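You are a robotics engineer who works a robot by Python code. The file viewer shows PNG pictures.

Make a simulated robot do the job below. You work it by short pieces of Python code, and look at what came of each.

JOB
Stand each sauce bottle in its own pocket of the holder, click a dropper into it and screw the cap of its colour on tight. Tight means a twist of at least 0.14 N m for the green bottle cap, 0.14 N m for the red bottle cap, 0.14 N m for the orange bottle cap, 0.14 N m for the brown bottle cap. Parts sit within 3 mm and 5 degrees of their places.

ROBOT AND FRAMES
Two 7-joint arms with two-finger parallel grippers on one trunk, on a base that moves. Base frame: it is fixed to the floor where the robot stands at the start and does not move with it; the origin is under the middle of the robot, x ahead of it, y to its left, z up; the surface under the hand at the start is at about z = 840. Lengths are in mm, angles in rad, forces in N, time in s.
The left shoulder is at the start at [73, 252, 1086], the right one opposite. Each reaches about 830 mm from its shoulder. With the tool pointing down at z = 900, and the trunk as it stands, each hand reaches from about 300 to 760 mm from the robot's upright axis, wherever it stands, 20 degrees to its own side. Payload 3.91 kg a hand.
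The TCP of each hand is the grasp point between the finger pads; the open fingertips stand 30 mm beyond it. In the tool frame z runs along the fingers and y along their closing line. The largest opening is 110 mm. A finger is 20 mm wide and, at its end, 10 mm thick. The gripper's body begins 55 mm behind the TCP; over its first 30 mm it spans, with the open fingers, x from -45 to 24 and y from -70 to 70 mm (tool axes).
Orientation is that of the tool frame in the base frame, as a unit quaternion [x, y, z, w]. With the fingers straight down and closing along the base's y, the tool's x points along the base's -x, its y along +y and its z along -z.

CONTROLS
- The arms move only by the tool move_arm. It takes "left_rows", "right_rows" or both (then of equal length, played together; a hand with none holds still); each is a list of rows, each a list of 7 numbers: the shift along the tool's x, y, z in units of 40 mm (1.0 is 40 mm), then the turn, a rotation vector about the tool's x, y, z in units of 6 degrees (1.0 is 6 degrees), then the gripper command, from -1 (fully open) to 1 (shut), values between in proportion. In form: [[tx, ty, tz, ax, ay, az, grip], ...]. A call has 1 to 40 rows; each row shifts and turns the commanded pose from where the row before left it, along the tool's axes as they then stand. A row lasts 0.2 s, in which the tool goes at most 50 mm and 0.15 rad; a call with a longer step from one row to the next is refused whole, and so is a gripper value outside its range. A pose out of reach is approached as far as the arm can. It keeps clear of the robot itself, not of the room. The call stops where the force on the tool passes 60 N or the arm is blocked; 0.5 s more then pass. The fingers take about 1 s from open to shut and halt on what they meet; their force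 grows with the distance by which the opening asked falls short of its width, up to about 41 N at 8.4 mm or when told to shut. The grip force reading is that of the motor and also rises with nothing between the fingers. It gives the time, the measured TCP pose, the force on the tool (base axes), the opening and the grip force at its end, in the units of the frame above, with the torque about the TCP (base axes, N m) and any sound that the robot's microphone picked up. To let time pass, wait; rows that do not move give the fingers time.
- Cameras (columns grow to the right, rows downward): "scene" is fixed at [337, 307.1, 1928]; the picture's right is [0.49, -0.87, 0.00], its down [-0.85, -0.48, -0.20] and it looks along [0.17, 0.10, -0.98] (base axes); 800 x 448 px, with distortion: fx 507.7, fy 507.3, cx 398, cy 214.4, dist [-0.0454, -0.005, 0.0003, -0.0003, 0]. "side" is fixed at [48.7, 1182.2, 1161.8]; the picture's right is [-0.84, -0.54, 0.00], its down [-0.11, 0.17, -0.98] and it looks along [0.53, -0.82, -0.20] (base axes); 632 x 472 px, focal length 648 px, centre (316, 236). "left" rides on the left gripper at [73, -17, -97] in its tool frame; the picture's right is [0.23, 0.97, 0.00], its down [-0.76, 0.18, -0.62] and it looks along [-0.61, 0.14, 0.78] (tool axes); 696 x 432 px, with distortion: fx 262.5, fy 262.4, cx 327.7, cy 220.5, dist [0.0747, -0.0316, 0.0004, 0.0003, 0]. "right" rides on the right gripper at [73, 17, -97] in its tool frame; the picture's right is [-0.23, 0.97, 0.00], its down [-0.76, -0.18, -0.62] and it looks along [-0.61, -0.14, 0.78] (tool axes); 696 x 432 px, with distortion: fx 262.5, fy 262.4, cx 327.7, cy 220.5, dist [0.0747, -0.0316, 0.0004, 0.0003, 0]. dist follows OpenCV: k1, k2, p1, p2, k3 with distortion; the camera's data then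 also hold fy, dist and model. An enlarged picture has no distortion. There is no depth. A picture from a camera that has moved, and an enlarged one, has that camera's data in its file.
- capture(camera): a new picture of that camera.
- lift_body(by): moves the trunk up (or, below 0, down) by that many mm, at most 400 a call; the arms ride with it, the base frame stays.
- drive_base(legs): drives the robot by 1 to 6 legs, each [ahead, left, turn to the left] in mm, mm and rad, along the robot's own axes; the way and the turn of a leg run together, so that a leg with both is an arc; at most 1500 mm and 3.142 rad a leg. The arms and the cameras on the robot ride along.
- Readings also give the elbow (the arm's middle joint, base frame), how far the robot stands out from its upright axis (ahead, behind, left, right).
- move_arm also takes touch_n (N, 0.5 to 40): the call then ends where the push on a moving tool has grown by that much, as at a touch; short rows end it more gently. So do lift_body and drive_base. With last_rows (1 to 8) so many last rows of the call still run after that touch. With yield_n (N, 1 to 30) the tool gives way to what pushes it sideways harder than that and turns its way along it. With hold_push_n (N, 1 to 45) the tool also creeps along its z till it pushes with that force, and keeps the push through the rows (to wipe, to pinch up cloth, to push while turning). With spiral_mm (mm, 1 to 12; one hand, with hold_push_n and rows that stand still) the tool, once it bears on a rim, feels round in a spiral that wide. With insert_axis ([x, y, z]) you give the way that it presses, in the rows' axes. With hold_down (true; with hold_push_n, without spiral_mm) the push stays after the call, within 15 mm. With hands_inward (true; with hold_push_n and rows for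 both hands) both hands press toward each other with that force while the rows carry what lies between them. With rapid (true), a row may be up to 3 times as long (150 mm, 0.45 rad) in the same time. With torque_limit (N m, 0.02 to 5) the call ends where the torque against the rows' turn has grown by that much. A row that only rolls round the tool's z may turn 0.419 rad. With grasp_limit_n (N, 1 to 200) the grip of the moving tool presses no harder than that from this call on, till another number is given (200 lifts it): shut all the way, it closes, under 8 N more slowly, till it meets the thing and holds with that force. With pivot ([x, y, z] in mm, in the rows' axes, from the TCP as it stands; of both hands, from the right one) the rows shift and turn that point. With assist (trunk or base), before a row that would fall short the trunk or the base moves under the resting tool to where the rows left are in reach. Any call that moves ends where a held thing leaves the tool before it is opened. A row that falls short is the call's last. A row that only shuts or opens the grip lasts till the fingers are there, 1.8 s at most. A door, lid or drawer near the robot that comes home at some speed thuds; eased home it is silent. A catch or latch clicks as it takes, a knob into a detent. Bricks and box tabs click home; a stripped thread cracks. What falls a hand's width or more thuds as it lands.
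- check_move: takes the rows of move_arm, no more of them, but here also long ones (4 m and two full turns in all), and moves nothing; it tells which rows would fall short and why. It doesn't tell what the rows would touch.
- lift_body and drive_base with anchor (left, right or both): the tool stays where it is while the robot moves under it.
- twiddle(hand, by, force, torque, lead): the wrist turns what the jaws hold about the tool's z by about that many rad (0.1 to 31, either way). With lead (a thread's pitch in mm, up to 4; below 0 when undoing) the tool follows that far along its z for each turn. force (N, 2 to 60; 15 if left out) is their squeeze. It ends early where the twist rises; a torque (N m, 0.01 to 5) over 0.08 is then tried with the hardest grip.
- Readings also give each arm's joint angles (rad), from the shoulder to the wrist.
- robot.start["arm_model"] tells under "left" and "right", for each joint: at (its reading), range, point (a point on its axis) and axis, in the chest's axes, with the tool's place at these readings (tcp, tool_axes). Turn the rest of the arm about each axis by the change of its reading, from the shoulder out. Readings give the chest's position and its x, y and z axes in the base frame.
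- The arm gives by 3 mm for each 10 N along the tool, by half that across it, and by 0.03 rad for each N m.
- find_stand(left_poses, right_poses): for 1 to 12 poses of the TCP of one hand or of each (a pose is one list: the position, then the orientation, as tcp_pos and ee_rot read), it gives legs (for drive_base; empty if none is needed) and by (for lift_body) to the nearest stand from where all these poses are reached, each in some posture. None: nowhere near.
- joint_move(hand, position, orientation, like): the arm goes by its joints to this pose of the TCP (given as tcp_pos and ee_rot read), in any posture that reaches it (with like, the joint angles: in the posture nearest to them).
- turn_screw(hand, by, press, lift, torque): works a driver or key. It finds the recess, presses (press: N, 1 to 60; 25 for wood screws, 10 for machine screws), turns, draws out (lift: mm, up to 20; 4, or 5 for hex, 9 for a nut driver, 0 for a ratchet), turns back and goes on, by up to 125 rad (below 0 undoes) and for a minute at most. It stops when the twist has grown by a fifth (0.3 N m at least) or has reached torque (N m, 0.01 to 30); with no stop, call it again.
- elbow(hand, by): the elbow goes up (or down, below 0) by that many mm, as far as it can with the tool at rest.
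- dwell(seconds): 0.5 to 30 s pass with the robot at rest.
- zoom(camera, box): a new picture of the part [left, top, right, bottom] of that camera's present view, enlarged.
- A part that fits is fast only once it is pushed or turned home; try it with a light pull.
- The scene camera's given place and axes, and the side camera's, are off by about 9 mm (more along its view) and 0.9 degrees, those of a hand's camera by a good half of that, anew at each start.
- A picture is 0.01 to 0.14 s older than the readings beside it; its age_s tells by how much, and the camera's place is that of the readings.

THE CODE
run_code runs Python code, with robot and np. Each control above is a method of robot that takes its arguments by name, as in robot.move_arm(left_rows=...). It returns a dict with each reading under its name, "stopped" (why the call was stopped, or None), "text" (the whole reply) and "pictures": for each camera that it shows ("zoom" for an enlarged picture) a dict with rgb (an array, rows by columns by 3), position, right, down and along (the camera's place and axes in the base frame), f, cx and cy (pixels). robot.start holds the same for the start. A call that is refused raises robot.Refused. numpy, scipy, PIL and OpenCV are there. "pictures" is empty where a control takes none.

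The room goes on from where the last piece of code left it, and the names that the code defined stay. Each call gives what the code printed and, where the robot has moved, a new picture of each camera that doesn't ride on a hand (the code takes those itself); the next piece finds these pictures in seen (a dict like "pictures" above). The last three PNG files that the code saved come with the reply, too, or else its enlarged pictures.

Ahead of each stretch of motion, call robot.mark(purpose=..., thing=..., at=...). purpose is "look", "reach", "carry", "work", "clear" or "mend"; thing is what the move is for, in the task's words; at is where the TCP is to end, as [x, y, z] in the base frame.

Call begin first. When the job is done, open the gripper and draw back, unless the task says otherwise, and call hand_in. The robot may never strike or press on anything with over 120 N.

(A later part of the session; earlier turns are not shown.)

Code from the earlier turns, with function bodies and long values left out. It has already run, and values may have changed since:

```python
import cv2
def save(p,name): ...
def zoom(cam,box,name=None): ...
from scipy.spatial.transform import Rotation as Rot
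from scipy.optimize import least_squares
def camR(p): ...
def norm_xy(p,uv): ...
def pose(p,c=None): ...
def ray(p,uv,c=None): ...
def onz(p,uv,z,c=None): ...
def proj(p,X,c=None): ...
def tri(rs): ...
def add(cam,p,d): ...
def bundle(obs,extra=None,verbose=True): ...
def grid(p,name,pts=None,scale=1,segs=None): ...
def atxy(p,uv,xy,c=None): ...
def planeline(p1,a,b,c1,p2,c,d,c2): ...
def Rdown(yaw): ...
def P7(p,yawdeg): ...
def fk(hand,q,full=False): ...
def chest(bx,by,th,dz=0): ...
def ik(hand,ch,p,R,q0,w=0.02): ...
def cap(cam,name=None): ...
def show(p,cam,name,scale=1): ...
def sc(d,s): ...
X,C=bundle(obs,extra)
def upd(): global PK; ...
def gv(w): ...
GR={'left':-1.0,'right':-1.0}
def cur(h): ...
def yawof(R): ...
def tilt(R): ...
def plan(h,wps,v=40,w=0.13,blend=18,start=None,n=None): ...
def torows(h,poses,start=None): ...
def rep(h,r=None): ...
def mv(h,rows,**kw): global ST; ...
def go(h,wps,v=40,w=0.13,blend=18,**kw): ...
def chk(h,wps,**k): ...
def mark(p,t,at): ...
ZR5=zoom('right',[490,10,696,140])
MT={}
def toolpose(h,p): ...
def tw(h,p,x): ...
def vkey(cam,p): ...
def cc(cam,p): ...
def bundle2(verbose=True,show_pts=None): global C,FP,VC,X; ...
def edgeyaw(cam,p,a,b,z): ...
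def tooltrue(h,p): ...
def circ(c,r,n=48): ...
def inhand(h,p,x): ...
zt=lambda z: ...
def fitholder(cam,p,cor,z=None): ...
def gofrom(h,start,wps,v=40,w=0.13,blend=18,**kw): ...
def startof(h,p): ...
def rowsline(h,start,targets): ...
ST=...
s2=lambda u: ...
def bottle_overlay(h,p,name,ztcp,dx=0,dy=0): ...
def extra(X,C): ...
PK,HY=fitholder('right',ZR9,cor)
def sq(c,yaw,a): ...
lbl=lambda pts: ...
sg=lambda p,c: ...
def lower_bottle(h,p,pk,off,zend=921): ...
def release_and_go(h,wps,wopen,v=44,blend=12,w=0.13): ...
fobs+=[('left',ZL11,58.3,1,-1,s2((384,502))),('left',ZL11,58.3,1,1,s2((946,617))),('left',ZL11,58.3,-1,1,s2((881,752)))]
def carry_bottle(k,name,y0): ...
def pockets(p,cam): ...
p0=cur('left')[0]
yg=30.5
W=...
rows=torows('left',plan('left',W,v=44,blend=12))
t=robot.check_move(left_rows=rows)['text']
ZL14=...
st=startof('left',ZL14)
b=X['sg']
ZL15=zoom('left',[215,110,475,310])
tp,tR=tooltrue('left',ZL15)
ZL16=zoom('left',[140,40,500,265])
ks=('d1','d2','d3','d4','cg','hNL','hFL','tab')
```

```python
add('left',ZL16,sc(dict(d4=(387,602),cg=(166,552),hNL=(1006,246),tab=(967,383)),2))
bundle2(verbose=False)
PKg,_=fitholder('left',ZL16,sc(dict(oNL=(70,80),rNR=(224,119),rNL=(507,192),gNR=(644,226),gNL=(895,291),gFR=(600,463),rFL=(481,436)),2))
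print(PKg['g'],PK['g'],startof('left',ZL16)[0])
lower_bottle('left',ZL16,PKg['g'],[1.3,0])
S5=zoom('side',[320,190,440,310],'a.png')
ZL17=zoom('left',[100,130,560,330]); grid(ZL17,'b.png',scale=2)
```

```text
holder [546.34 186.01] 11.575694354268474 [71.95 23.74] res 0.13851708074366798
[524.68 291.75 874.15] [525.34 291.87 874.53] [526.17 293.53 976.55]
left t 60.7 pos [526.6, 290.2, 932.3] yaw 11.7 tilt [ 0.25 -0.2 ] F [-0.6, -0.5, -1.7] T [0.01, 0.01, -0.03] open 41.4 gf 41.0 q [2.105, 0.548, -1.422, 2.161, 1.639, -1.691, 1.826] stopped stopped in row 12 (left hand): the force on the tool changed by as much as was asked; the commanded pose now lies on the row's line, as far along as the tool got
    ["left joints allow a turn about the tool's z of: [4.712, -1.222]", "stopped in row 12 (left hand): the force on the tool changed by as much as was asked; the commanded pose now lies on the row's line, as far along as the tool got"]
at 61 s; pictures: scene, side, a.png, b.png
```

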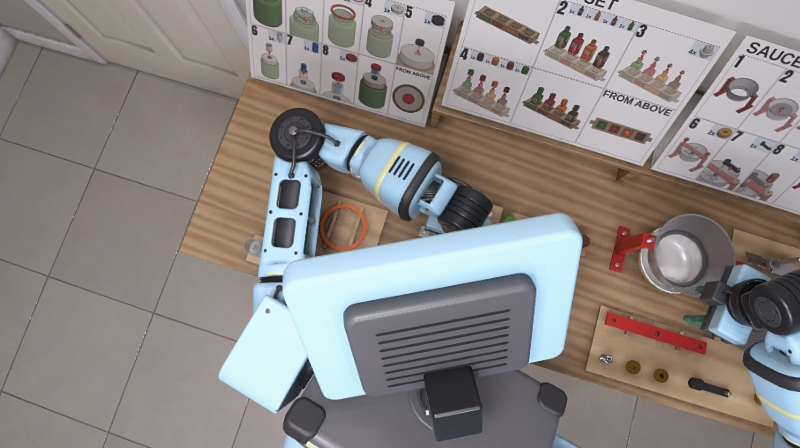

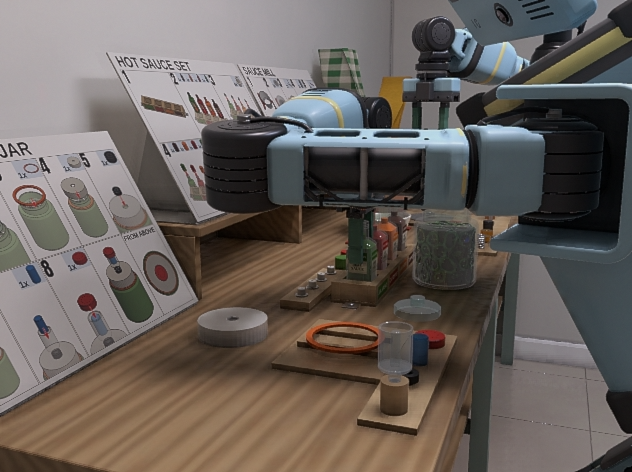

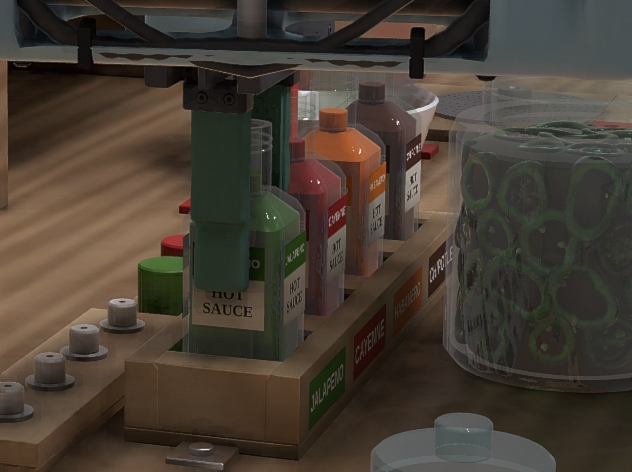

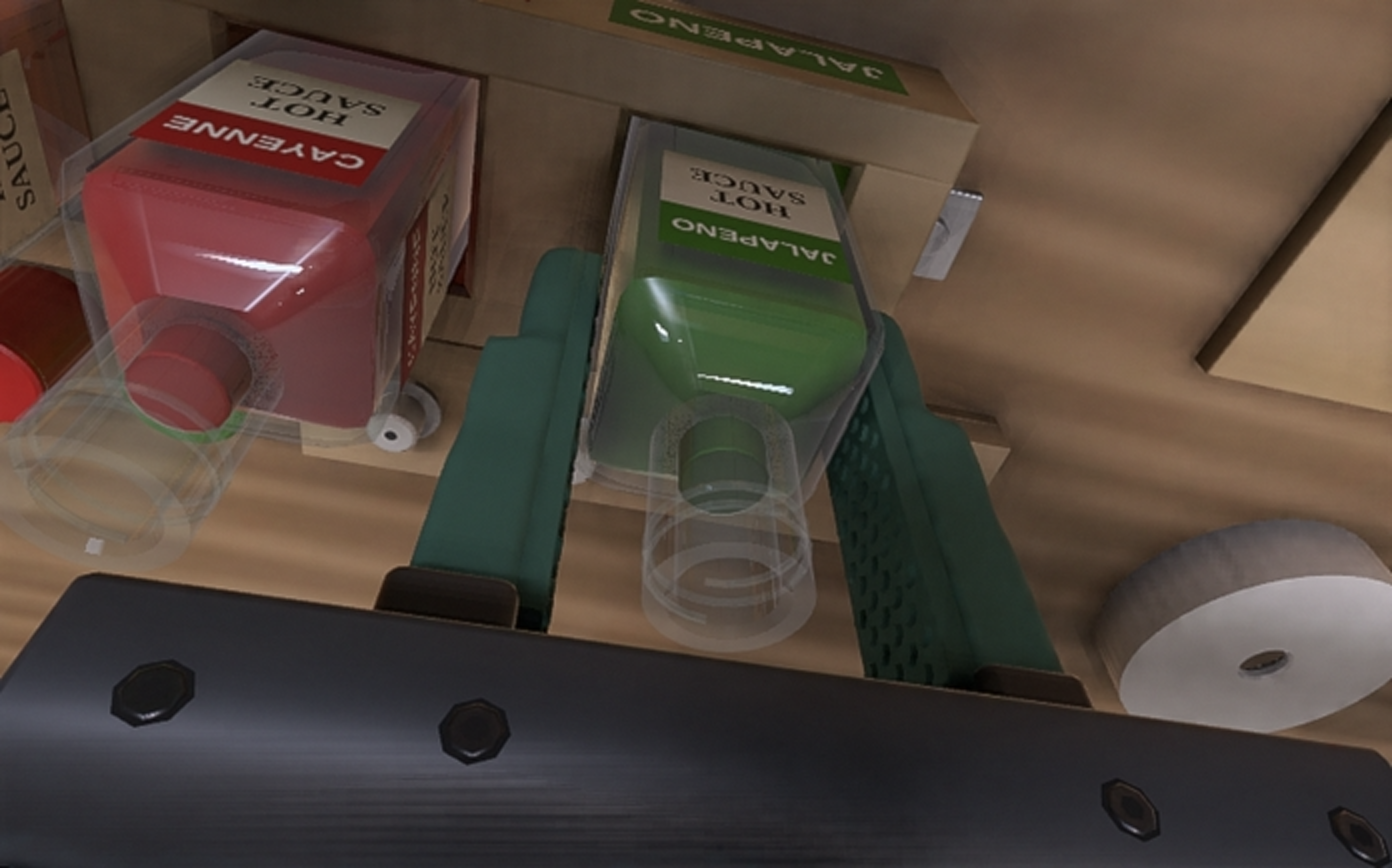

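```python
SD=zoom('side',[270,245,375,323])
def dropper_segs(p,c,top,h=9,r1=6,r2=9.5):
    top=np.array(top); return [proj(p,circ(top,r1),c),proj(p,circ(top-[0,0,h],r2),c),proj(p,circ(top-[0,0,h],r1),c)]
grid(SD,'a.png',scale=2,segs=sum([dropper_segs(SD,C['side'],X[k]) for k in('d1','d3')],[]))
grid(ZR5,'b.png',scale=2,segs=sum([dropper_segs(ZR5,cc('right',ZR5),X[k]) for k in('d4','d2')],[]))
add('left',ZL17,sc(dict(d4=(390,435),hNL=(978,122),lid=(1265,662),Sr=(180,390)),2)); add('left',ZL16,sc(dict(Sr=(224,461)),2)); add('side',S5,dict(Sr=(291,141)))
bundle2(show_pts=['d1','d2','d3','d4','Sr'])
c=cc('left',ZL17); tp,tR=tooltrue('left',ZL17); print(tp)
grid(ZL17,'c.png',scale=2,segs=[proj(ZL17,circ([*X['Sr'][:2],X['Sr'][2]+20.5],r),c) for r in(10.3,7)]+[proj(ZL17,circ(X['Sr'],6.3),c)])
```

```text
scene [-2.79  4.03 -1.4 ] [-0.12  0.02  0.25]
side [-0.3   0.78  1.7 ] [-0.57  0.52  0.26]
left [-4.33 -7.26 -2.69] [-0.27  0.06 -0.07]
right [-3.13  0.24  9.2 ] [0.11 0.05 0.18]
finger [ 9.7   1.03 29.69] cost 58.44034420790872 399
left [ 453.5  711.7 1095.1] [-0.08  0.22 -0.05] [-0.02 -0.03  0.01]
left [ 457.8  260.2 1028.4] [-0.07  0.08 -0.09] [-0.02  0.01  0.04]
left [ 458.2  260.8 1073.5] [0.02 0.55 0.34] [-0.08 -0.   -0.02]
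left [ 464.3  641.7 1279.5] [-0.27  0.03  0.51] [-0.07  0.04 -0.22]
left [ 470.6  192.6 1075.1] [-0.29  0.27  0.03] [-0.03 -0.07  0.02]
left [ 498.5   48.6 1072.2] [0.03 1.34 0.53] [-0.05 -0.05  0.01]
left [ 522.2  778.9 1125. ] [ 0.58 -0.1  -0.19] [0.02 0.02 0.  ]
right [ 356.4   76.2 1228.9] [-0.8  -0.05 -0.84] [ 0.01 -0.01 -0.06]
right [ 477.7  155.1 1074.7] [-0.45 -0.23  0.43] [ 0.01 -0.12 -0.01]
right [ 491.3  272.5 1230.5] [ 0.29 -0.17 -0.35] [ 0.05  0.03 -0.02]
right [ 573.7 -204.9 1184.6] [0.43 0.06 0.09] [-0.02  0.16 -0.01]
right [ 679.3   86.  1097.7] [ 0.23 -1.47  0.01] [0.04 0.01 0.02]
d1 [584.24 374.46 866.98] [('sc', 0.3), ('le', 2.9), ('ri', 2.7), ('si', 0.5), ('ri', 0.5), ('ri', 0.6), ('le', 0.7), ('le', 0.1), ('le', 0.5)]
d2 [592.49 330.53 866.96] [('sc', 0.2), ('ri', 2.2), ('si', 0.1), ('ri', 0.5), ('ri', 0.3), ('le', 0.4), ('le', 0.3)]
d3 [603.17 286.55 867.07] [('sc', 0.5), ('si', 0.9), ('ri', 0.2), ('ri', 0.4), ('le', 0.3), ('ri', 0.8), ('le', 0.2)]
d4 [611.39 241.26 867.07] [('sc', 0.2), ('le', 1.0), ('si', 0.6), ('ri', 0.3), ('ri', 0.9), ('le', 0.4), ('ri', 0.5), ('le', 0.3), ('le', 0.5), ('le', 0.5)]
Sr [538.95 221.04 943.7 ] [('le', 0.4), ('le', 0.3), ('si', 0.2)]
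fing res [[-0.2, 0.8], [1.1, -0.6], [0.5, 0.3], [0.0, 0.1], [-0.3, 1.5], [-0.8, -0.0], [-0.6, -1.4], [-1.0, -0.9], [-0.9, -0.8], [0.0, -0.3], [1.8, -2.3], [0.4, -0.3], [-0.6, -0.1], [0.3, 1.2]]
[526.08 291.39 931.6 ]
at 61 s; pictures: a.png, b.png, c.png
```

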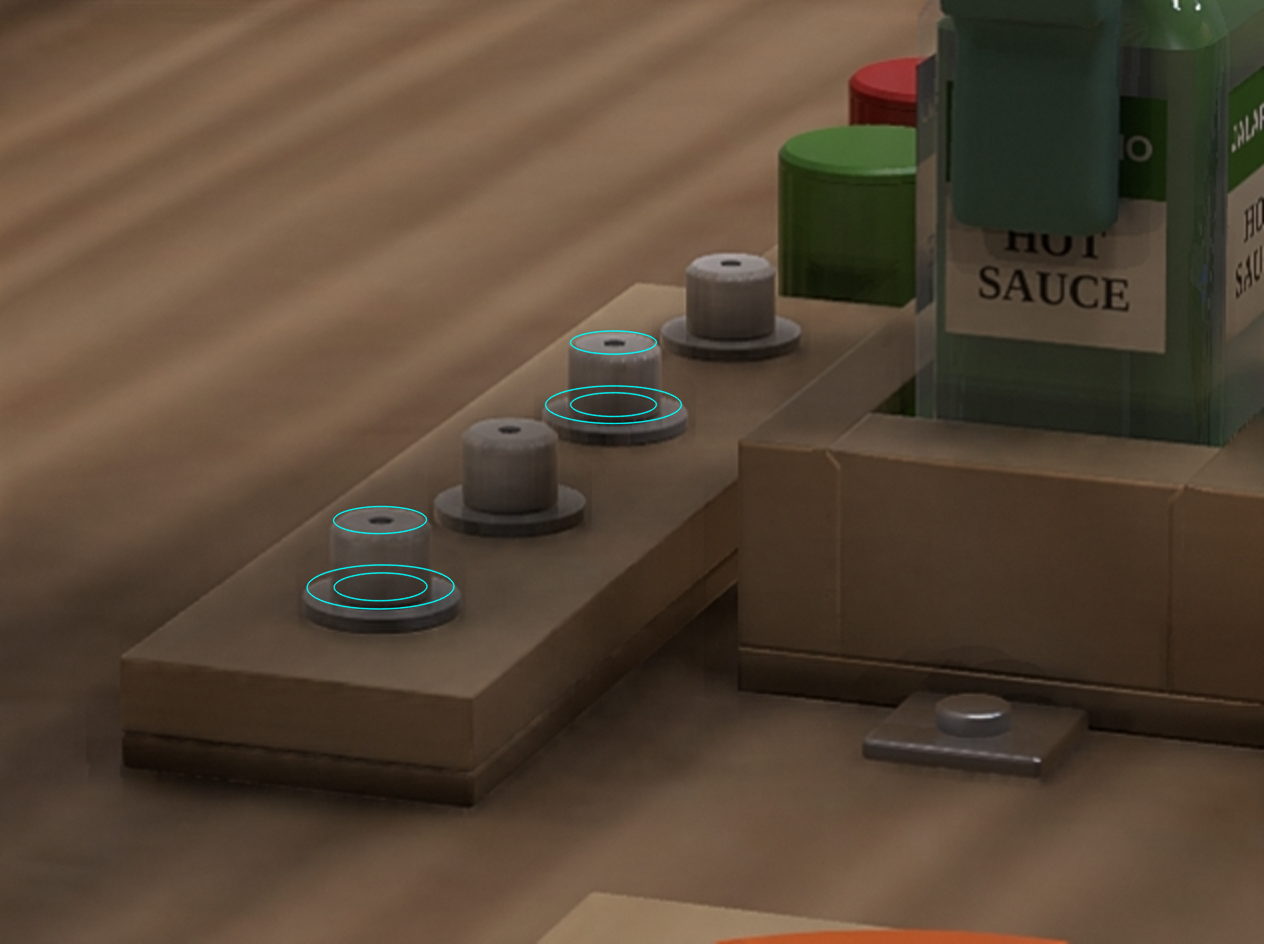

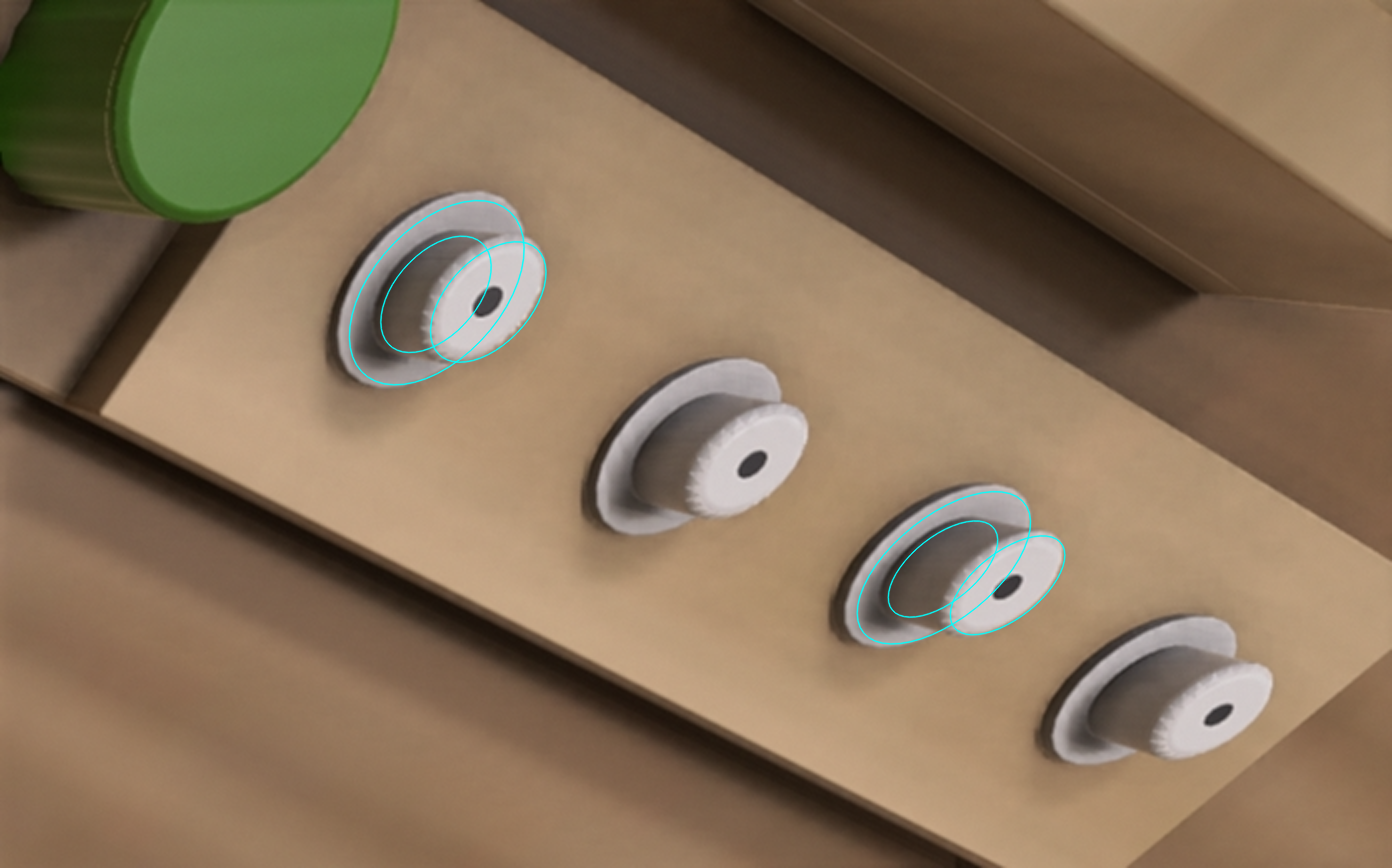

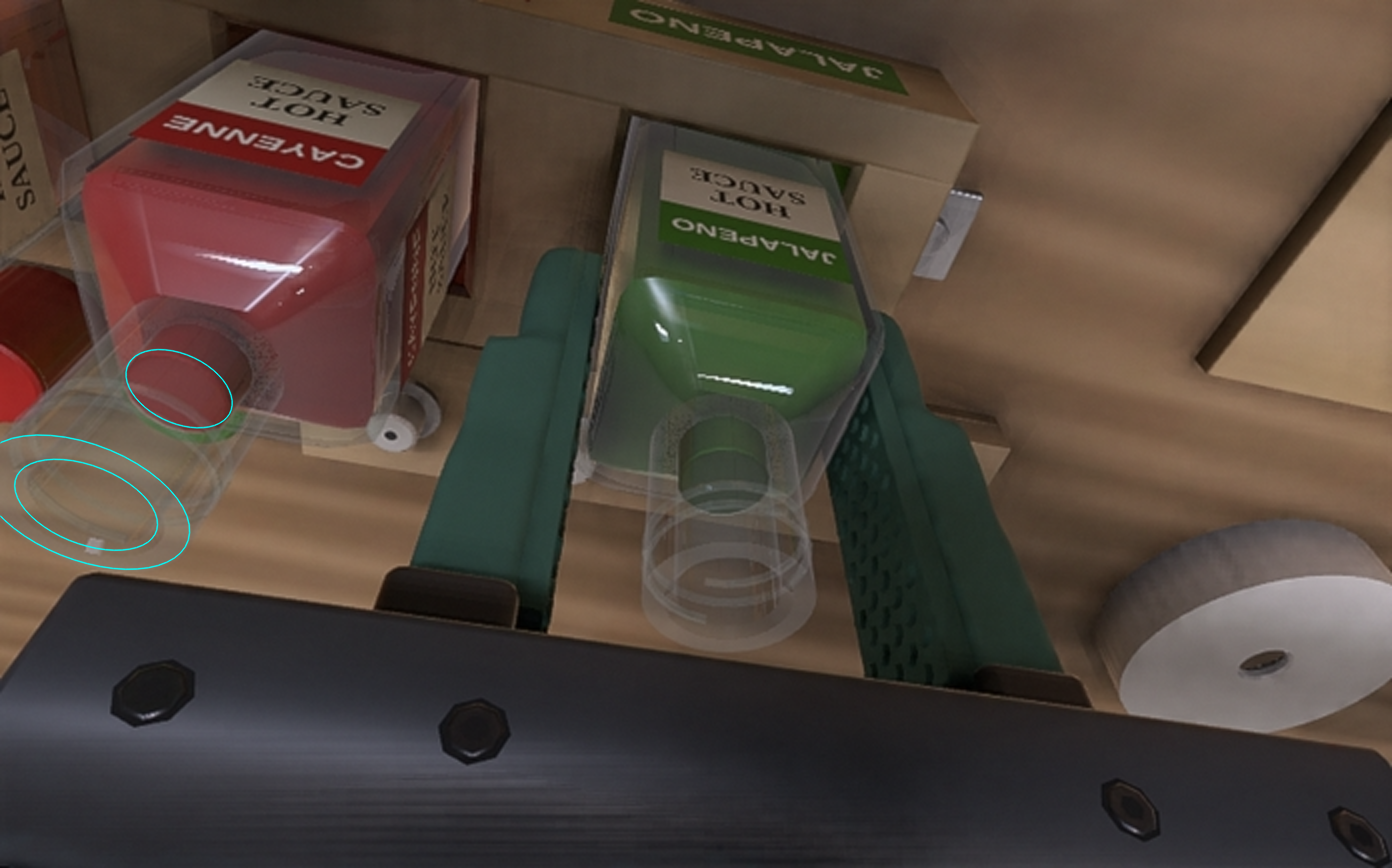

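```python
p0=cur('left')[0]; d=X['d4']
mark('clear','green sauce bottle',[p0[0],p0[1],932]); mv('left',[[0,0,0,0,0,0,gv(54)]])
W=[([p0[0],p0[1],1012],HY,gv(54)),([d[0]-4,d[1]+2,1012],HY,gv(30)),([d[0],d[1],950],HY,gv(25)),([d[0],d[1],906],HY,gv(25))]
ps=plan('left',W,v=34,blend=10); print([np.round(p[0]).tolist() for p in ps])
mark('reach','dropper',[d[0],d[1],888]); mv('left',torows('left',ps))
def look_dropper(k):
    p=zoom('left',[265,125,405,215]); c=cc('left',p)
    grid(p,'a.png',pts=proj(p,X[k],c)); print('pred',proj(p,X[k],c),'hole',findhole(p,proj(p,X[k],c)))
    return p
def findhole(p,uv,r=45):
    g=cv2.GaussianBlur(np.asarray(p['rgb']).astype(np.float32).mean(2),(0,0),1.0)
    u,v=int(uv[0]),int(uv[1]); 
    dog=cv2.GaussianBlur(g,(0,0),14)-cv2.GaussianBlur(g,(0,0),5)
    y0,x0=max(v-r,0),max(u-r,0); w=dog[y0:v+r,x0:u+r]; j,i=np.unravel_index(w.argmax(),w.shape); u,v=x0+i,y0+j
    w=g[v-22:v+23,u-22:u+23]; m=(w<(g[v,u]+np.percentile(w,75))/2).astype(np.uint8)
    n,lb=cv2.connectedComponents(m); ys,xs=np.nonzero(lb==lb[22,22]); return np.array([xs.mean()+u-22,ys.mean()+v-22])
ZD=look_dropper('d4'); L5=cap('left','b.png')
```

```text
left t 61.2 pos [526.7, 290.2, 932.4] yaw 11.1 tilt [ 0.14 -0.22] F [0.8, -0.1, 0.3] T [0.01, -0.01, -0.02] open 54.3 gf 0.0 q [2.105, 0.548, -1.422, 2.161, 1.639, -1.691, 1.815] stopped None
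    ["left joints allow a turn about the tool's z of: [4.712, -1.222]"]
[[527.0, 290.0, 942.0], [527.0, 290.0, 963.0], [527.0, 290.0, 990.0], [533.0, 286.0, 1010.0], [555.0, 274.0, 1012.0], [578.0, 260.0, 1012.0], [601.0, 247.0, 1010.0], [609.0, 243.0, 991.0], [610.0, 242.0, 964.0], [611.0, 241.0, 937.0], [611.0, 241.0, 916.0], [611.0, 241.0, 906.0]]
left t 63.9 pos [611.5, 241.5, 905.3] yaw 11.9 tilt [-0.23 -0.02] F [-0.5, -0.2, 0.4] T [0.02, -0.03, 0.03] open 24.9 gf 0.1 q [2.119, 0.367, -1.527, 1.772, 1.587, -1.614, 1.618] stopped None
    ["left joints allow a turn about the tool's z of: [4.538, -1.396]"]
pred [336.55 317.44] hole [340.78 300.37]
at 64 s; pictures: scene, side, a.png, b.png
```

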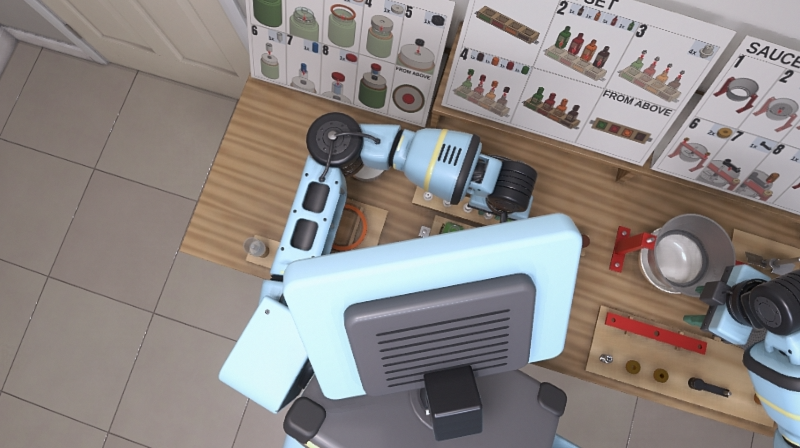

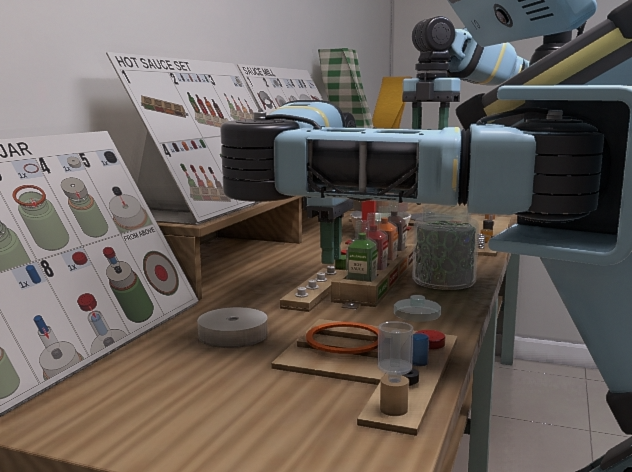

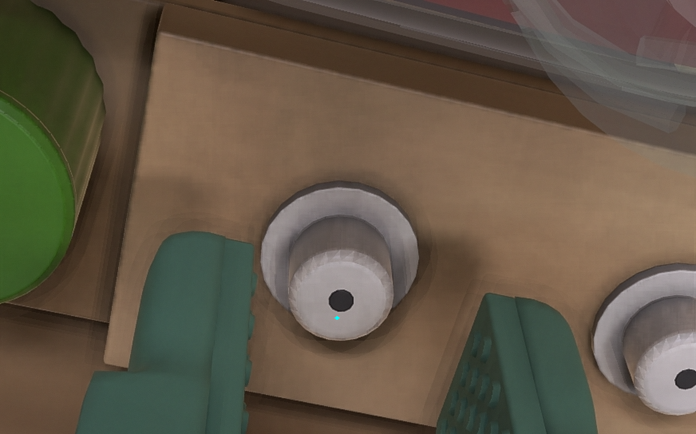

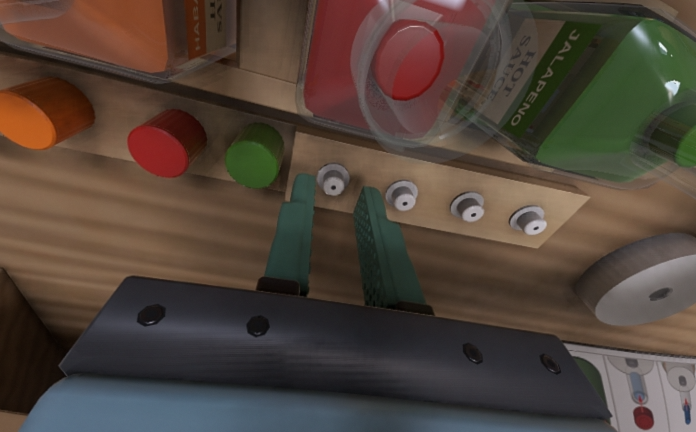

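```python
def addholes(cam,keys,half=28):
    """zoom on each dropper's hole and add it"""
    full=cap(cam); out={}
    for k in keys:
        u=proj(full,X[k],cc(cam,full)); 
        if not(20<u[0]<676 and 15<u[1]<417): continue
        box=[float(max(0,u[0]-70)),float(max(0,u[1]-44)),float(min(696,u[0]+70)),float(min(432,u[1]+44))]
        p=zoom(cam,box); pr=proj(p,X[k],cc(cam,p)); uv=findhole(p,pr); out[k]=(p,uv); print(k,pr,uv); add(cam,p,{k:uv})
    return out
H=addholes('left',['d1','d2','d3','d4'])
ZL18=zoom('left',[0,60,300,240]); show(ZL18,'left','a.png',2)
fobs+=[('left',ZD,24.9,1,-1,np.array((254,243))),('left',ZD,24.9,1,1,np.array((486,292)))]
bundle2(show_pts=['d1','d2','d3','d4'])
def finger_segs(p,c,tp,tR,w):
    return [proj(p,tp+np.array([[x,s*(w/2+y),30] for x,y in((-10,0),(10,0),(10,10),(-10,10),(-10,0))])@tR.T,c) for s in(-1,1)]
tp,tR=tooltrue('left',ZD); print(tp)
SD2=zoom('side',[285,235,390,313]); grid(SD2,'b.png',scale=2,segs=finger_segs(SD2,C['side'],tp,tR,24.9))
```

```text
d1 [350.08 216.51] [350.15 201.54]
d2 [353.26 217.15] [355.2  201.85]
d3 [352.52 216.66] [355.36 200.51]
d4 [348.37 216.18] [352.61 198.67]
a.png [('cg', (579.3, 260.0)), ('co', (52.3, 164.2)), ('cr', (364.6, 234.0))]
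scene [-2.69  3.83 -1.2 ] [-0.14  0.01  0.27]
side [-0.54  0.9   1.48] [-0.59  0.54  0.24]
left [-4.38 -7.15 -2.51] [-0.22  0.08 -0.06]
right [-3.07  0.34  9.41] [0.16 0.03 0.17]
finger [ 9.68  0.97 29.68] cost 61.176892348819464 417
left [ 457.8  260.2 1028.4] [-0.03 -0.07 -0.08] [-0.    0.02  0.04]
left [ 458.2  260.8 1073.5] [0.04 0.42 0.36] [-0.07  0.   -0.02]
left [ 464.3  641.7 1279.5] [-0.32  0.04  0.58] [-0.08  0.04 -0.21]
left [ 470.6  192.6 1075.1] [-0.3   0.16  0.04] [-0.01 -0.07  0.02]
left [ 498.5   48.6 1072.2] [0.05 1.12 0.59] [-0.05 -0.05  0.01]
left [ 522.2  778.9 1125. ] [ 0.65 -0.13 -0.18] [0.02 0.02 0.  ]
left [ 541.6  210.2 1002.3] [-0.3   1.5  -0.14] [-0.07 -0.   -0.01]
right [ 356.4   76.2 1228.9] [-0.78 -0.06 -0.87] [ 0.02 -0.01 -0.06]
right [ 477.7  155.1 1074.7] [-0.43 -0.37  0.4 ] [ 0.03 -0.11 -0.02]
right [ 491.3  272.5 1230.5] [ 0.3  -0.21 -0.3 ] [ 0.05  0.03 -0.02]
right [ 573.7 -204.9 1184.6] [0.47 0.06 0.08] [-0.02  0.19 -0.01]
right [ 679.3   86.  1097.7] [ 0.29 -1.69  0.01] [0.04 0.01 0.03]
d1 [584.18 374.44 866.58] [('sc', 0.3), ('le', 2.9), ('ri', 2.5), ('si', 0.6), ('ri', 0.6), ('ri', 0.5), ('le', 0.8), ('le', 0.2), ('le', 0.6), ('le', 0.7)]
d2 [592.38 330.55 866.58] [('sc', 0.2), ('ri', 2.2), ('si', 0.1), ('ri', 0.5), ('ri', 0.3), ('le', 0.3), ('le', 0.3), ('le', 0.1)]
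d3 [603.03 286.57 866.67] [('sc', 0.6), ('si', 0.8), ('ri', 0.2), ('ri', 0.4), ('le', 0.4), ('ri', 0.8), ('le', 0.3), ('le', 0.4)]
d4 [611.22 241.3  866.67] [('sc', 0.2), ('le', 0.9), ('si', 0.7), ('ri', 0.5), ('ri', 0.9), ('le', 0.5), ('ri', 0.5), ('le', 0.5), ('le', 0.3), ('le', 0.6), ('le', 1.2)]
fing res [[-0.4, 0.9], [1.2, -0.5], [0.6, 0.3], [0.0, 0.1], [-0.2, 1.4], [-0.9, 0.1], [-0.8, -1.4], [-0.9, -0.7], [-0.9, -0.8], [-0.1, -0.3], [1.9, -2.4], [0.6, -0.2], [-0.7, -0.1], [0.2, 1.2], [-0.3, 0.2], [0.7, -0.7]]
[610.18 241.89 905.96]
at 64 s; pictures: a.png, b.png
```

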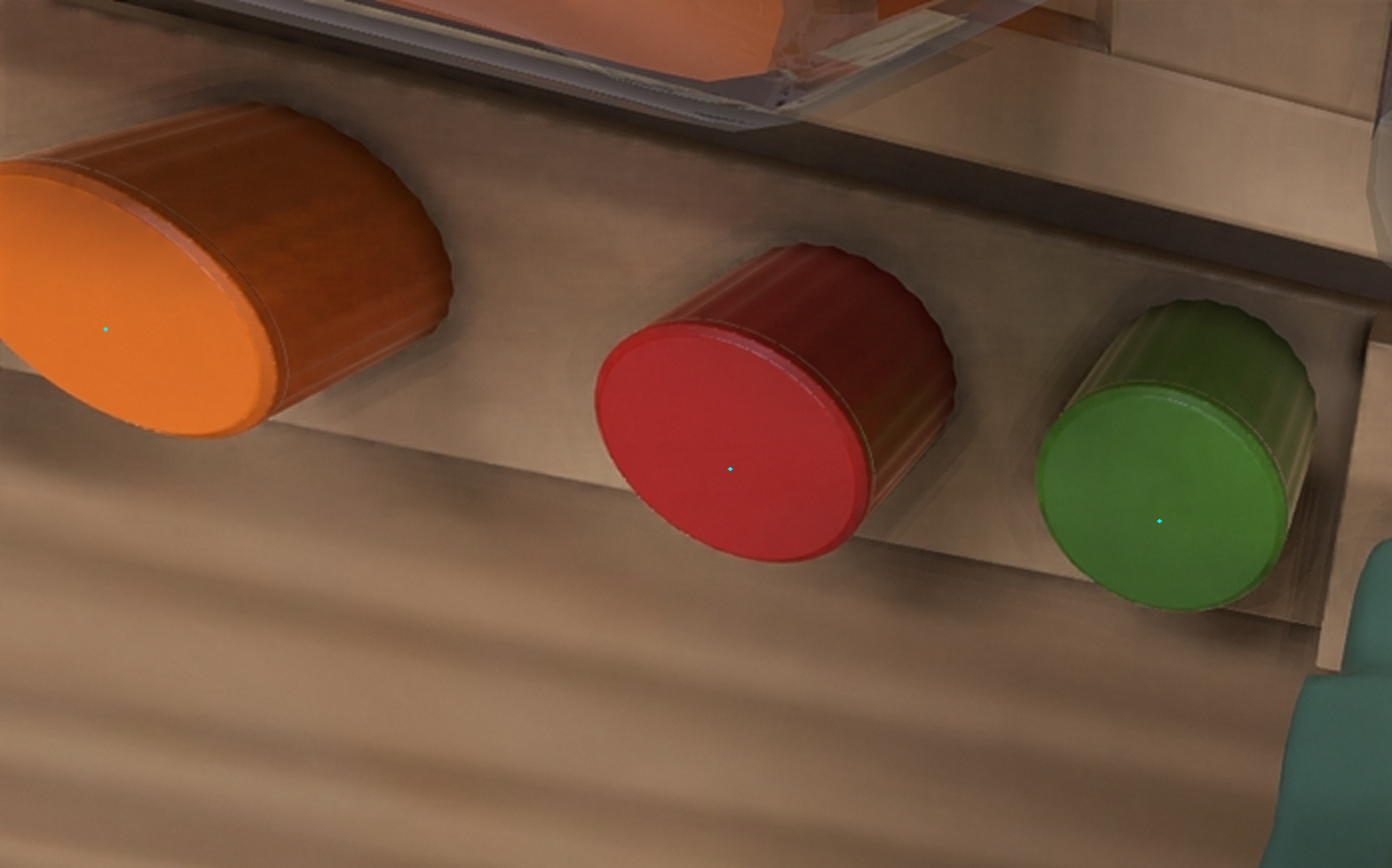

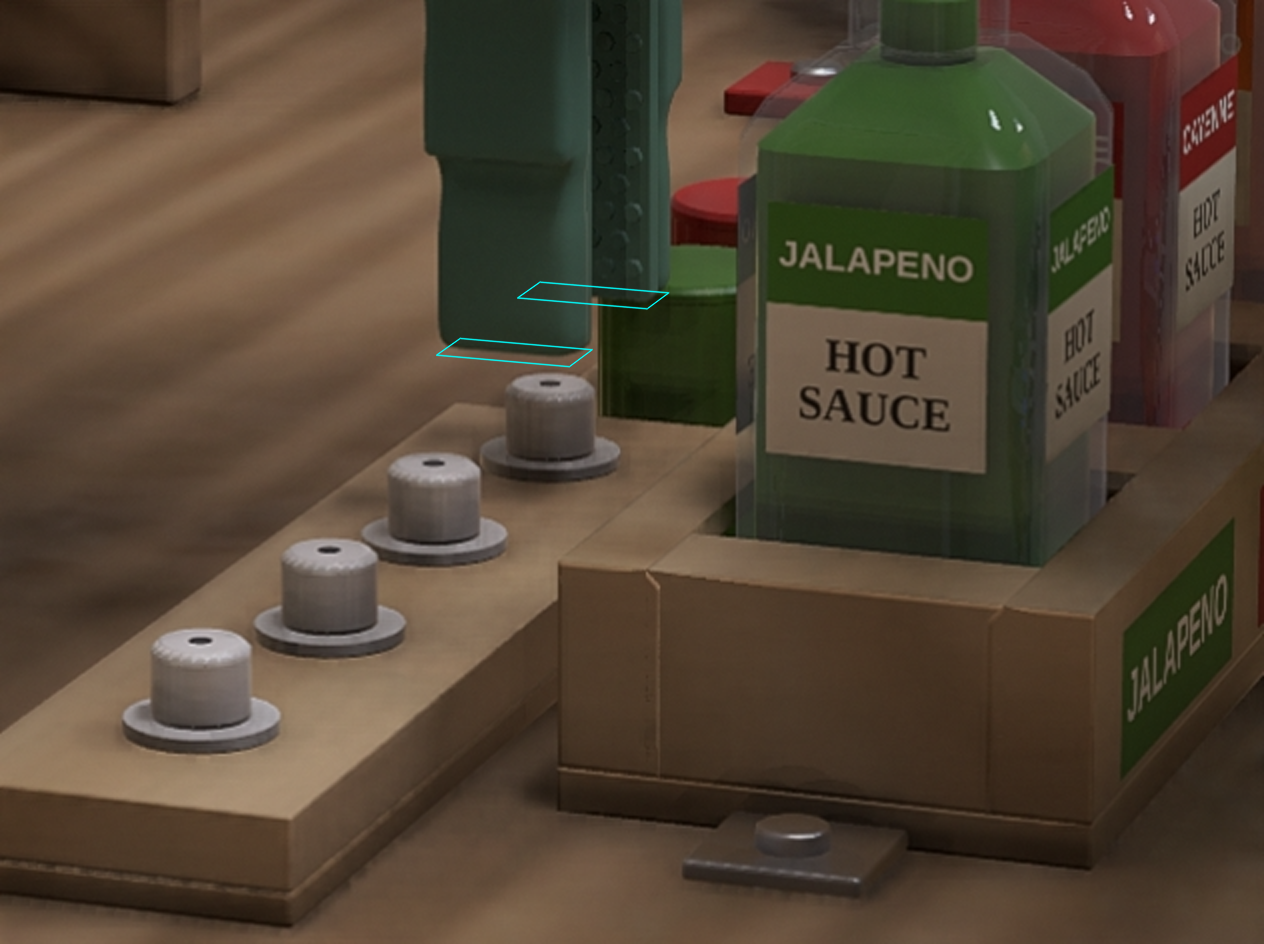

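```python
def pick_dropper(k,p):
    st=startof('left',p); d=X[k]; zt=d[2]-10+31.2
    rows=rowsline('left',st,[([d[0],d[1],z],HY,gv(25)) for z in(st[0][2]-4,st[0][2]-10,zt+2,zt)])
    rows+=[[0,0,0,0,0,0,1.0]]
    mv('left',rows)
    q=zoom('left',[275,150,395,225]); tp,tR=tooltrue('left',q)
    uv=findhole(q,inhand('left',q,[0,0,21.2])); print('hole',uv,'pred',inhand('left',q,[0,0,21.2]),'tp',tp)
    grid(q,'a.png',segs=[inhand('left',q,circ([0,0,21.2],6.5)),inhand('left',q,circ([0,0,31.2],10))])
    return q,uv
ZD2,uvh=pick_dropper('d4',ZD)
SD3=zoom('side',[295,240,375,300],'b.png')
```

```text
left t 65.4 pos [613.3, 240.7, 888.0] yaw 11.8 tilt [0.33 0.15] F [-0.1, 0.6, -0.2] T [0.0, -0.01, -0.01] open 11.2 gf 41.2 q [2.091, 0.365, -1.546, 1.77, 1.546, -1.592, 1.618] stopped None
    ["left joints allow a turn about the tool's z of: [4.538, -1.396]"]
hole [354.14 311.68] pred [352.69 312.32] tp [611.66 241.67 886.66]
at 65 s; pictures: scene, side, a.png, b.png
```

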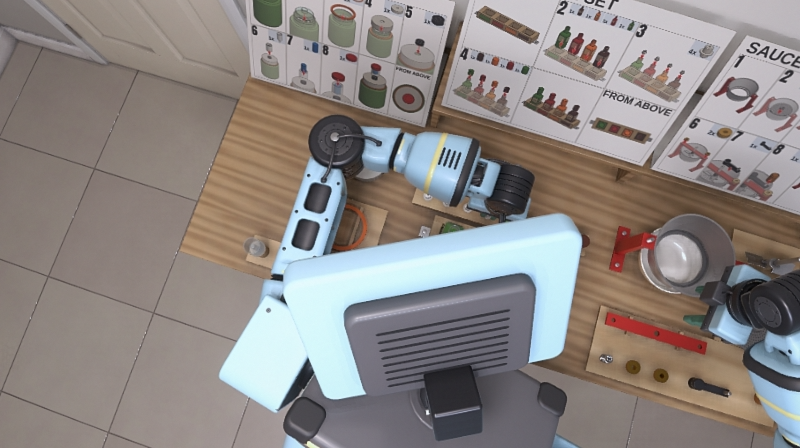

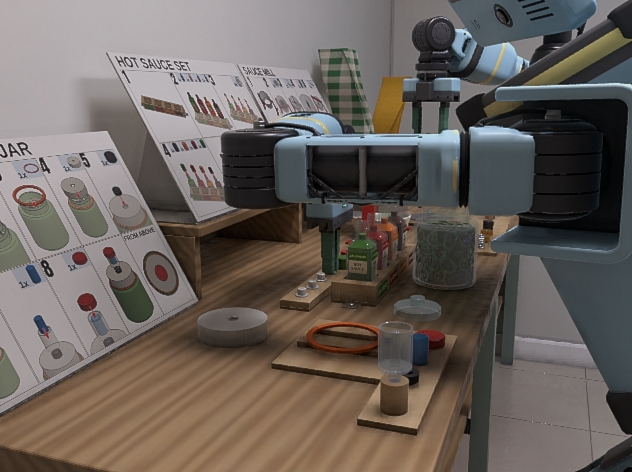

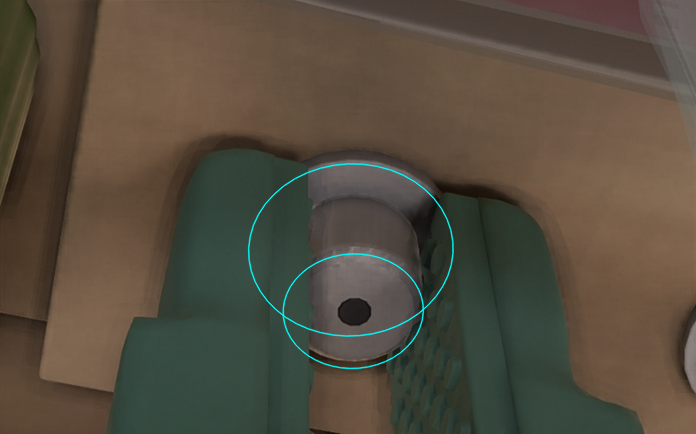

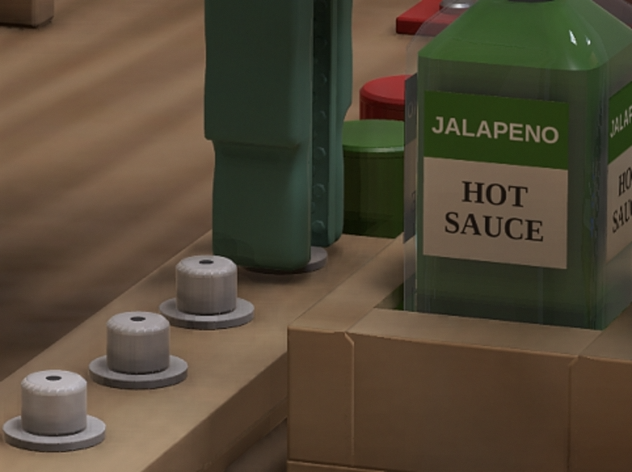

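```python
NM={'g':'green','r':'red','o':'orange','b':'brown'}
def carry_dropper(k,zh=1014):
    p0=cur('left')[0]; pk=PK[k]; u=(pk-p0)[:2]; u/=np.linalg.norm(u)
    W=[([p0[0],p0[1],930],HY,1.0),([p0[0],p0[1],1026],HY,1.0),([pk[0]-u[0]*8,pk[1]-u[1]*8,1030],HY,1.0),([pk[0],pk[1],zh],HY,1.0)]
    ps=plan('left',W,v=34,blend=10); mark('carry','dropper',[pk[0],pk[1],996]); mv('left',torows('left',ps))
carry_dropper('b')
ZN=zoom('left',[265,115,405,215],'a.png'); SN=zoom('side',[355,165,435,225],'b.png'); RN=zoom('right',[300,230,460,330],'c.png')
```

```text
left t 68.5 pos [568.8, 80.8, 1014.3] yaw 11.8 tilt [ 0.02 -0.23] F [-0.6, 0.1, -0.6] T [0.01, 0.04, 0.01] open 11.2 gf 40.9 q [2.283, -0.106, -1.415, 1.407, 1.726, -1.728, 1.751] stopped None
    ["left joints allow a turn about the tool's z of: [4.712, -1.222]"]
at 68 s; pictures: scene, side, a.png, b.png, c.png
```

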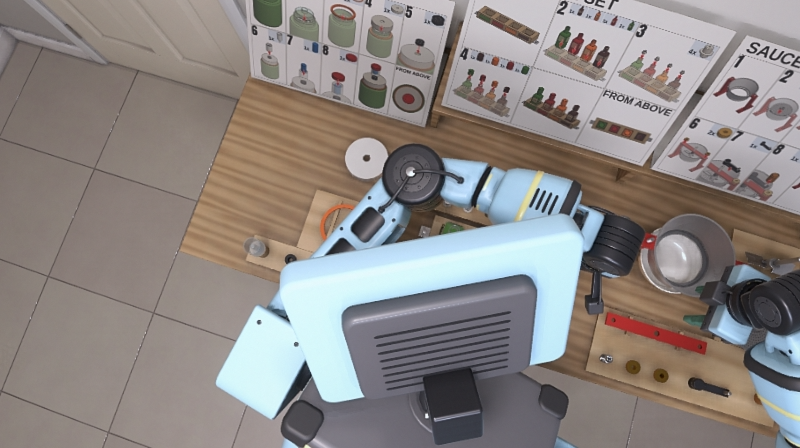

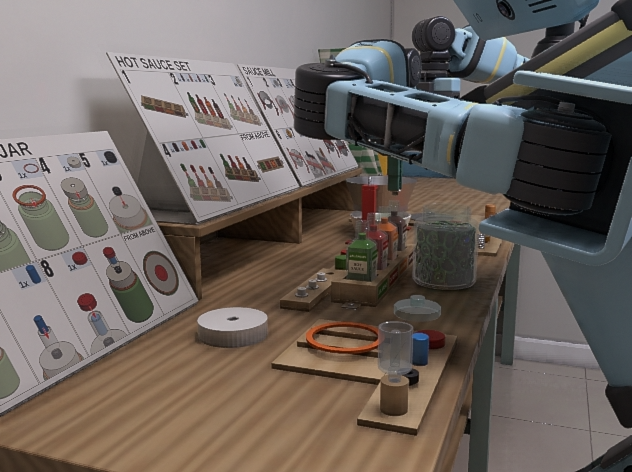

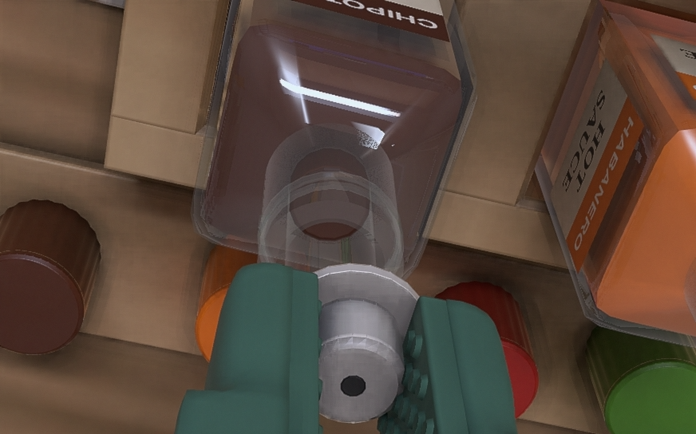

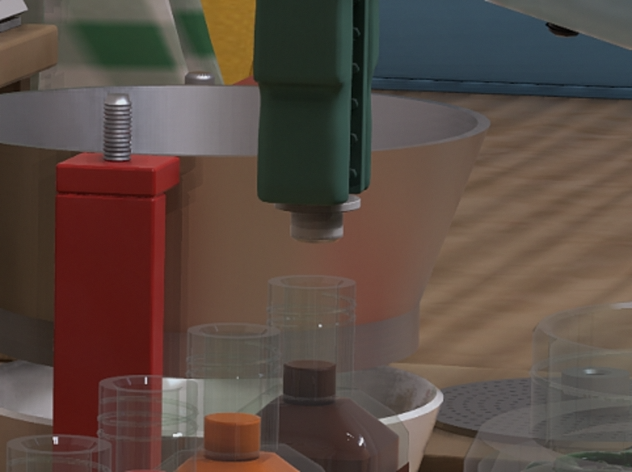

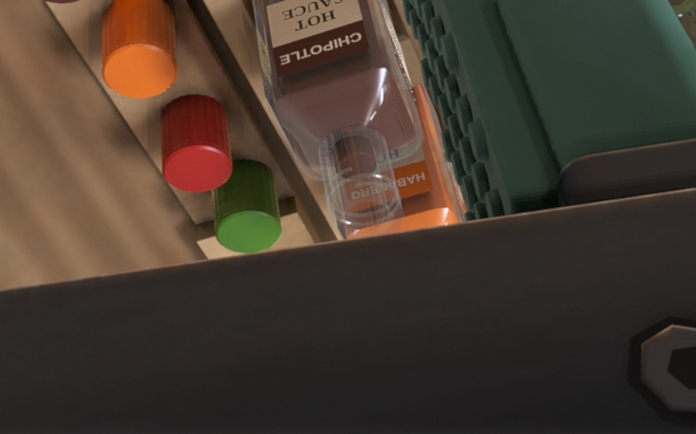

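```python
def in_tool(h,p,uv,zt):
    R,t=MT[h]; c=C[h]; t=t+R@c[:3]; R=R@Rot.from_rotvec(c[3:]).as_matrix(); d=R@np.append(norm_xy(p,uv),1); return t+d*(zt-t[2])/d[2]
def rel_target(h,pH,uv_target,ztarget,held_tool,pS=None,s_target=None,s_held=None):
    """world position of target point, in the frame where this view's tool pose is exact"""
    tp,tR=tooltrue(h,pH); c=cc(h,pH); Ph=tp+tR@held_tool
    P0=onz(pH,uv_target,ztarget,c)
    def f(P):
        r=list((proj(pH,P,c)-uv_target)/pH['f']*170/0.25)+[(P[2]-ztarget)/0.8]
        if pS is not None:
            d=(proj(pS,P,C['side'])-proj(pS,Ph,C['side']))-(np.array(s_target)-np.array(s_held)); r+=list(d/pS['f']*1150/[0.25,0.5])
        return np.array(r)
    s=least_squares(f,P0); print('hand only',P0,'both',s.x,'res',s.fun,'held',Ph,'offset',(s.x-Ph)[:2]); return s.x
hole=in_tool('left',ZN,findhole(ZN,(353,385)),21.0); print(hole)
Pn=rel_target('left',ZN,np.array((329,203)),943.7,hole+[0,0,10.7],SN,(309.5,366),(317,203))
c=cc('left',ZN); grid(ZN,'a.png',scale=2,segs=[proj(ZN,circ(Pn,6.3),c),proj(ZN,circ(Pn+[0,0,20.5],10.3),c),proj(ZN,circ(Pn+[0,0,20.5],7),c),proj(ZN,circ(Pn+[0,0,-7],6.3),c)])
```

```text
[ 0.26  0.06 21.  ]
hand only [567.29  78.22 943.7 ] both [567.54  78.34 943.39] res [-0.01  0.46 -0.38  0.42  0.18] held [565.75  80.44 983.46] offset [ 1.79 -2.1 ]
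at 68 s; pictures: a.png
```

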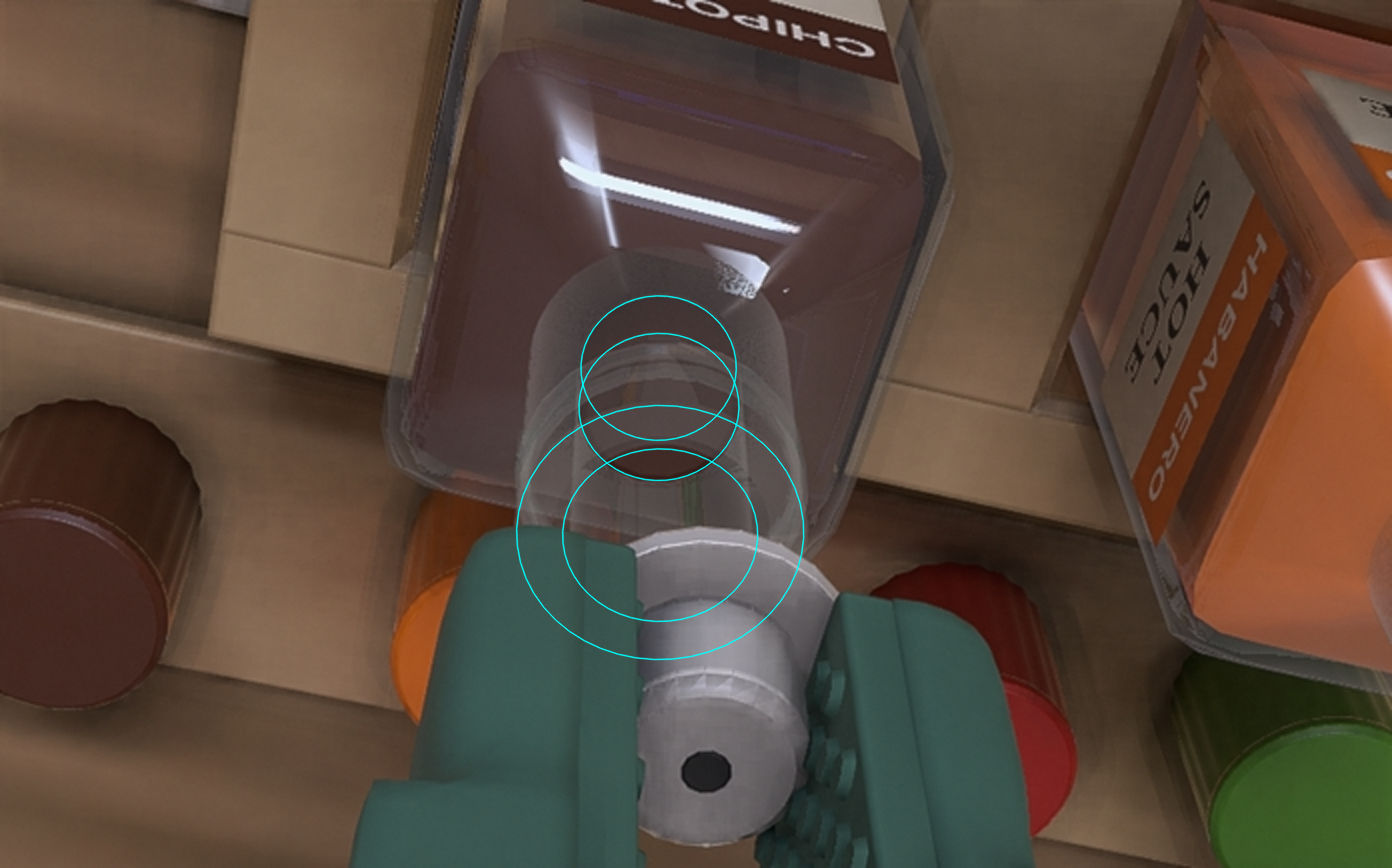

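```python
def to_over(h,pH,P,held_tool,ztcp,yaw=None,n=2):
    st=startof(h,pH); yaw=HY if yaw is None else yaw
    tgt=np.array(P)-Rdown(np.radians(yaw)).apply([held_tool[0],held_tool[1],0]); z0=st[0][2]
    return mv(h,rowsline(h,st,[([tgt[0],tgt[1],z0+(ztcp-z0)*(i+1)/n],yaw,GR[h]) for i in range(n)]))
to_over('left',ZN,Pn,hole,Pn[2]+20.5+42)
ZN=zoom('left',[275,130,395,215]); SN=zoom('side',[365,175,425,220],'b.png')
def neck_overlay(p,name,P=None):
    tp,tR=tooltrue('left',p); c=cc('left',p)
    if P is None: P=tp+tR@[hole[0],hole[1],40]; P[2]=zs
    grid(p,name,scale=2,segs=[proj(p,circ(P,6.3),c),proj(p,circ(P+[0,0,20.5],10.3),c)]); print('pred sauce top',proj(p,P,c),'tp',tp)
zs=Pn[2]; neck_overlay(ZN,'a.png')
```

```text
left t 69.3 pos [570.5, 78.8, 1004.8] yaw 11.8 tilt [ 0.35 -0.08] F [-0.1, -0.2, 0.3] T [-0.01, 0.0, 0.0] open 11.2 gf 41.8 q [2.3, -0.112, -1.449, 1.401, 1.735, -1.698, 1.747] stopped None
    ["left joints allow a turn about the tool's z of: [4.712, -1.222]"]
pred sauce top [346.32 193.38] tp [ 568.41   79.7  1004.78]
at 69 s; pictures: scene, side, b.png, a.png
```

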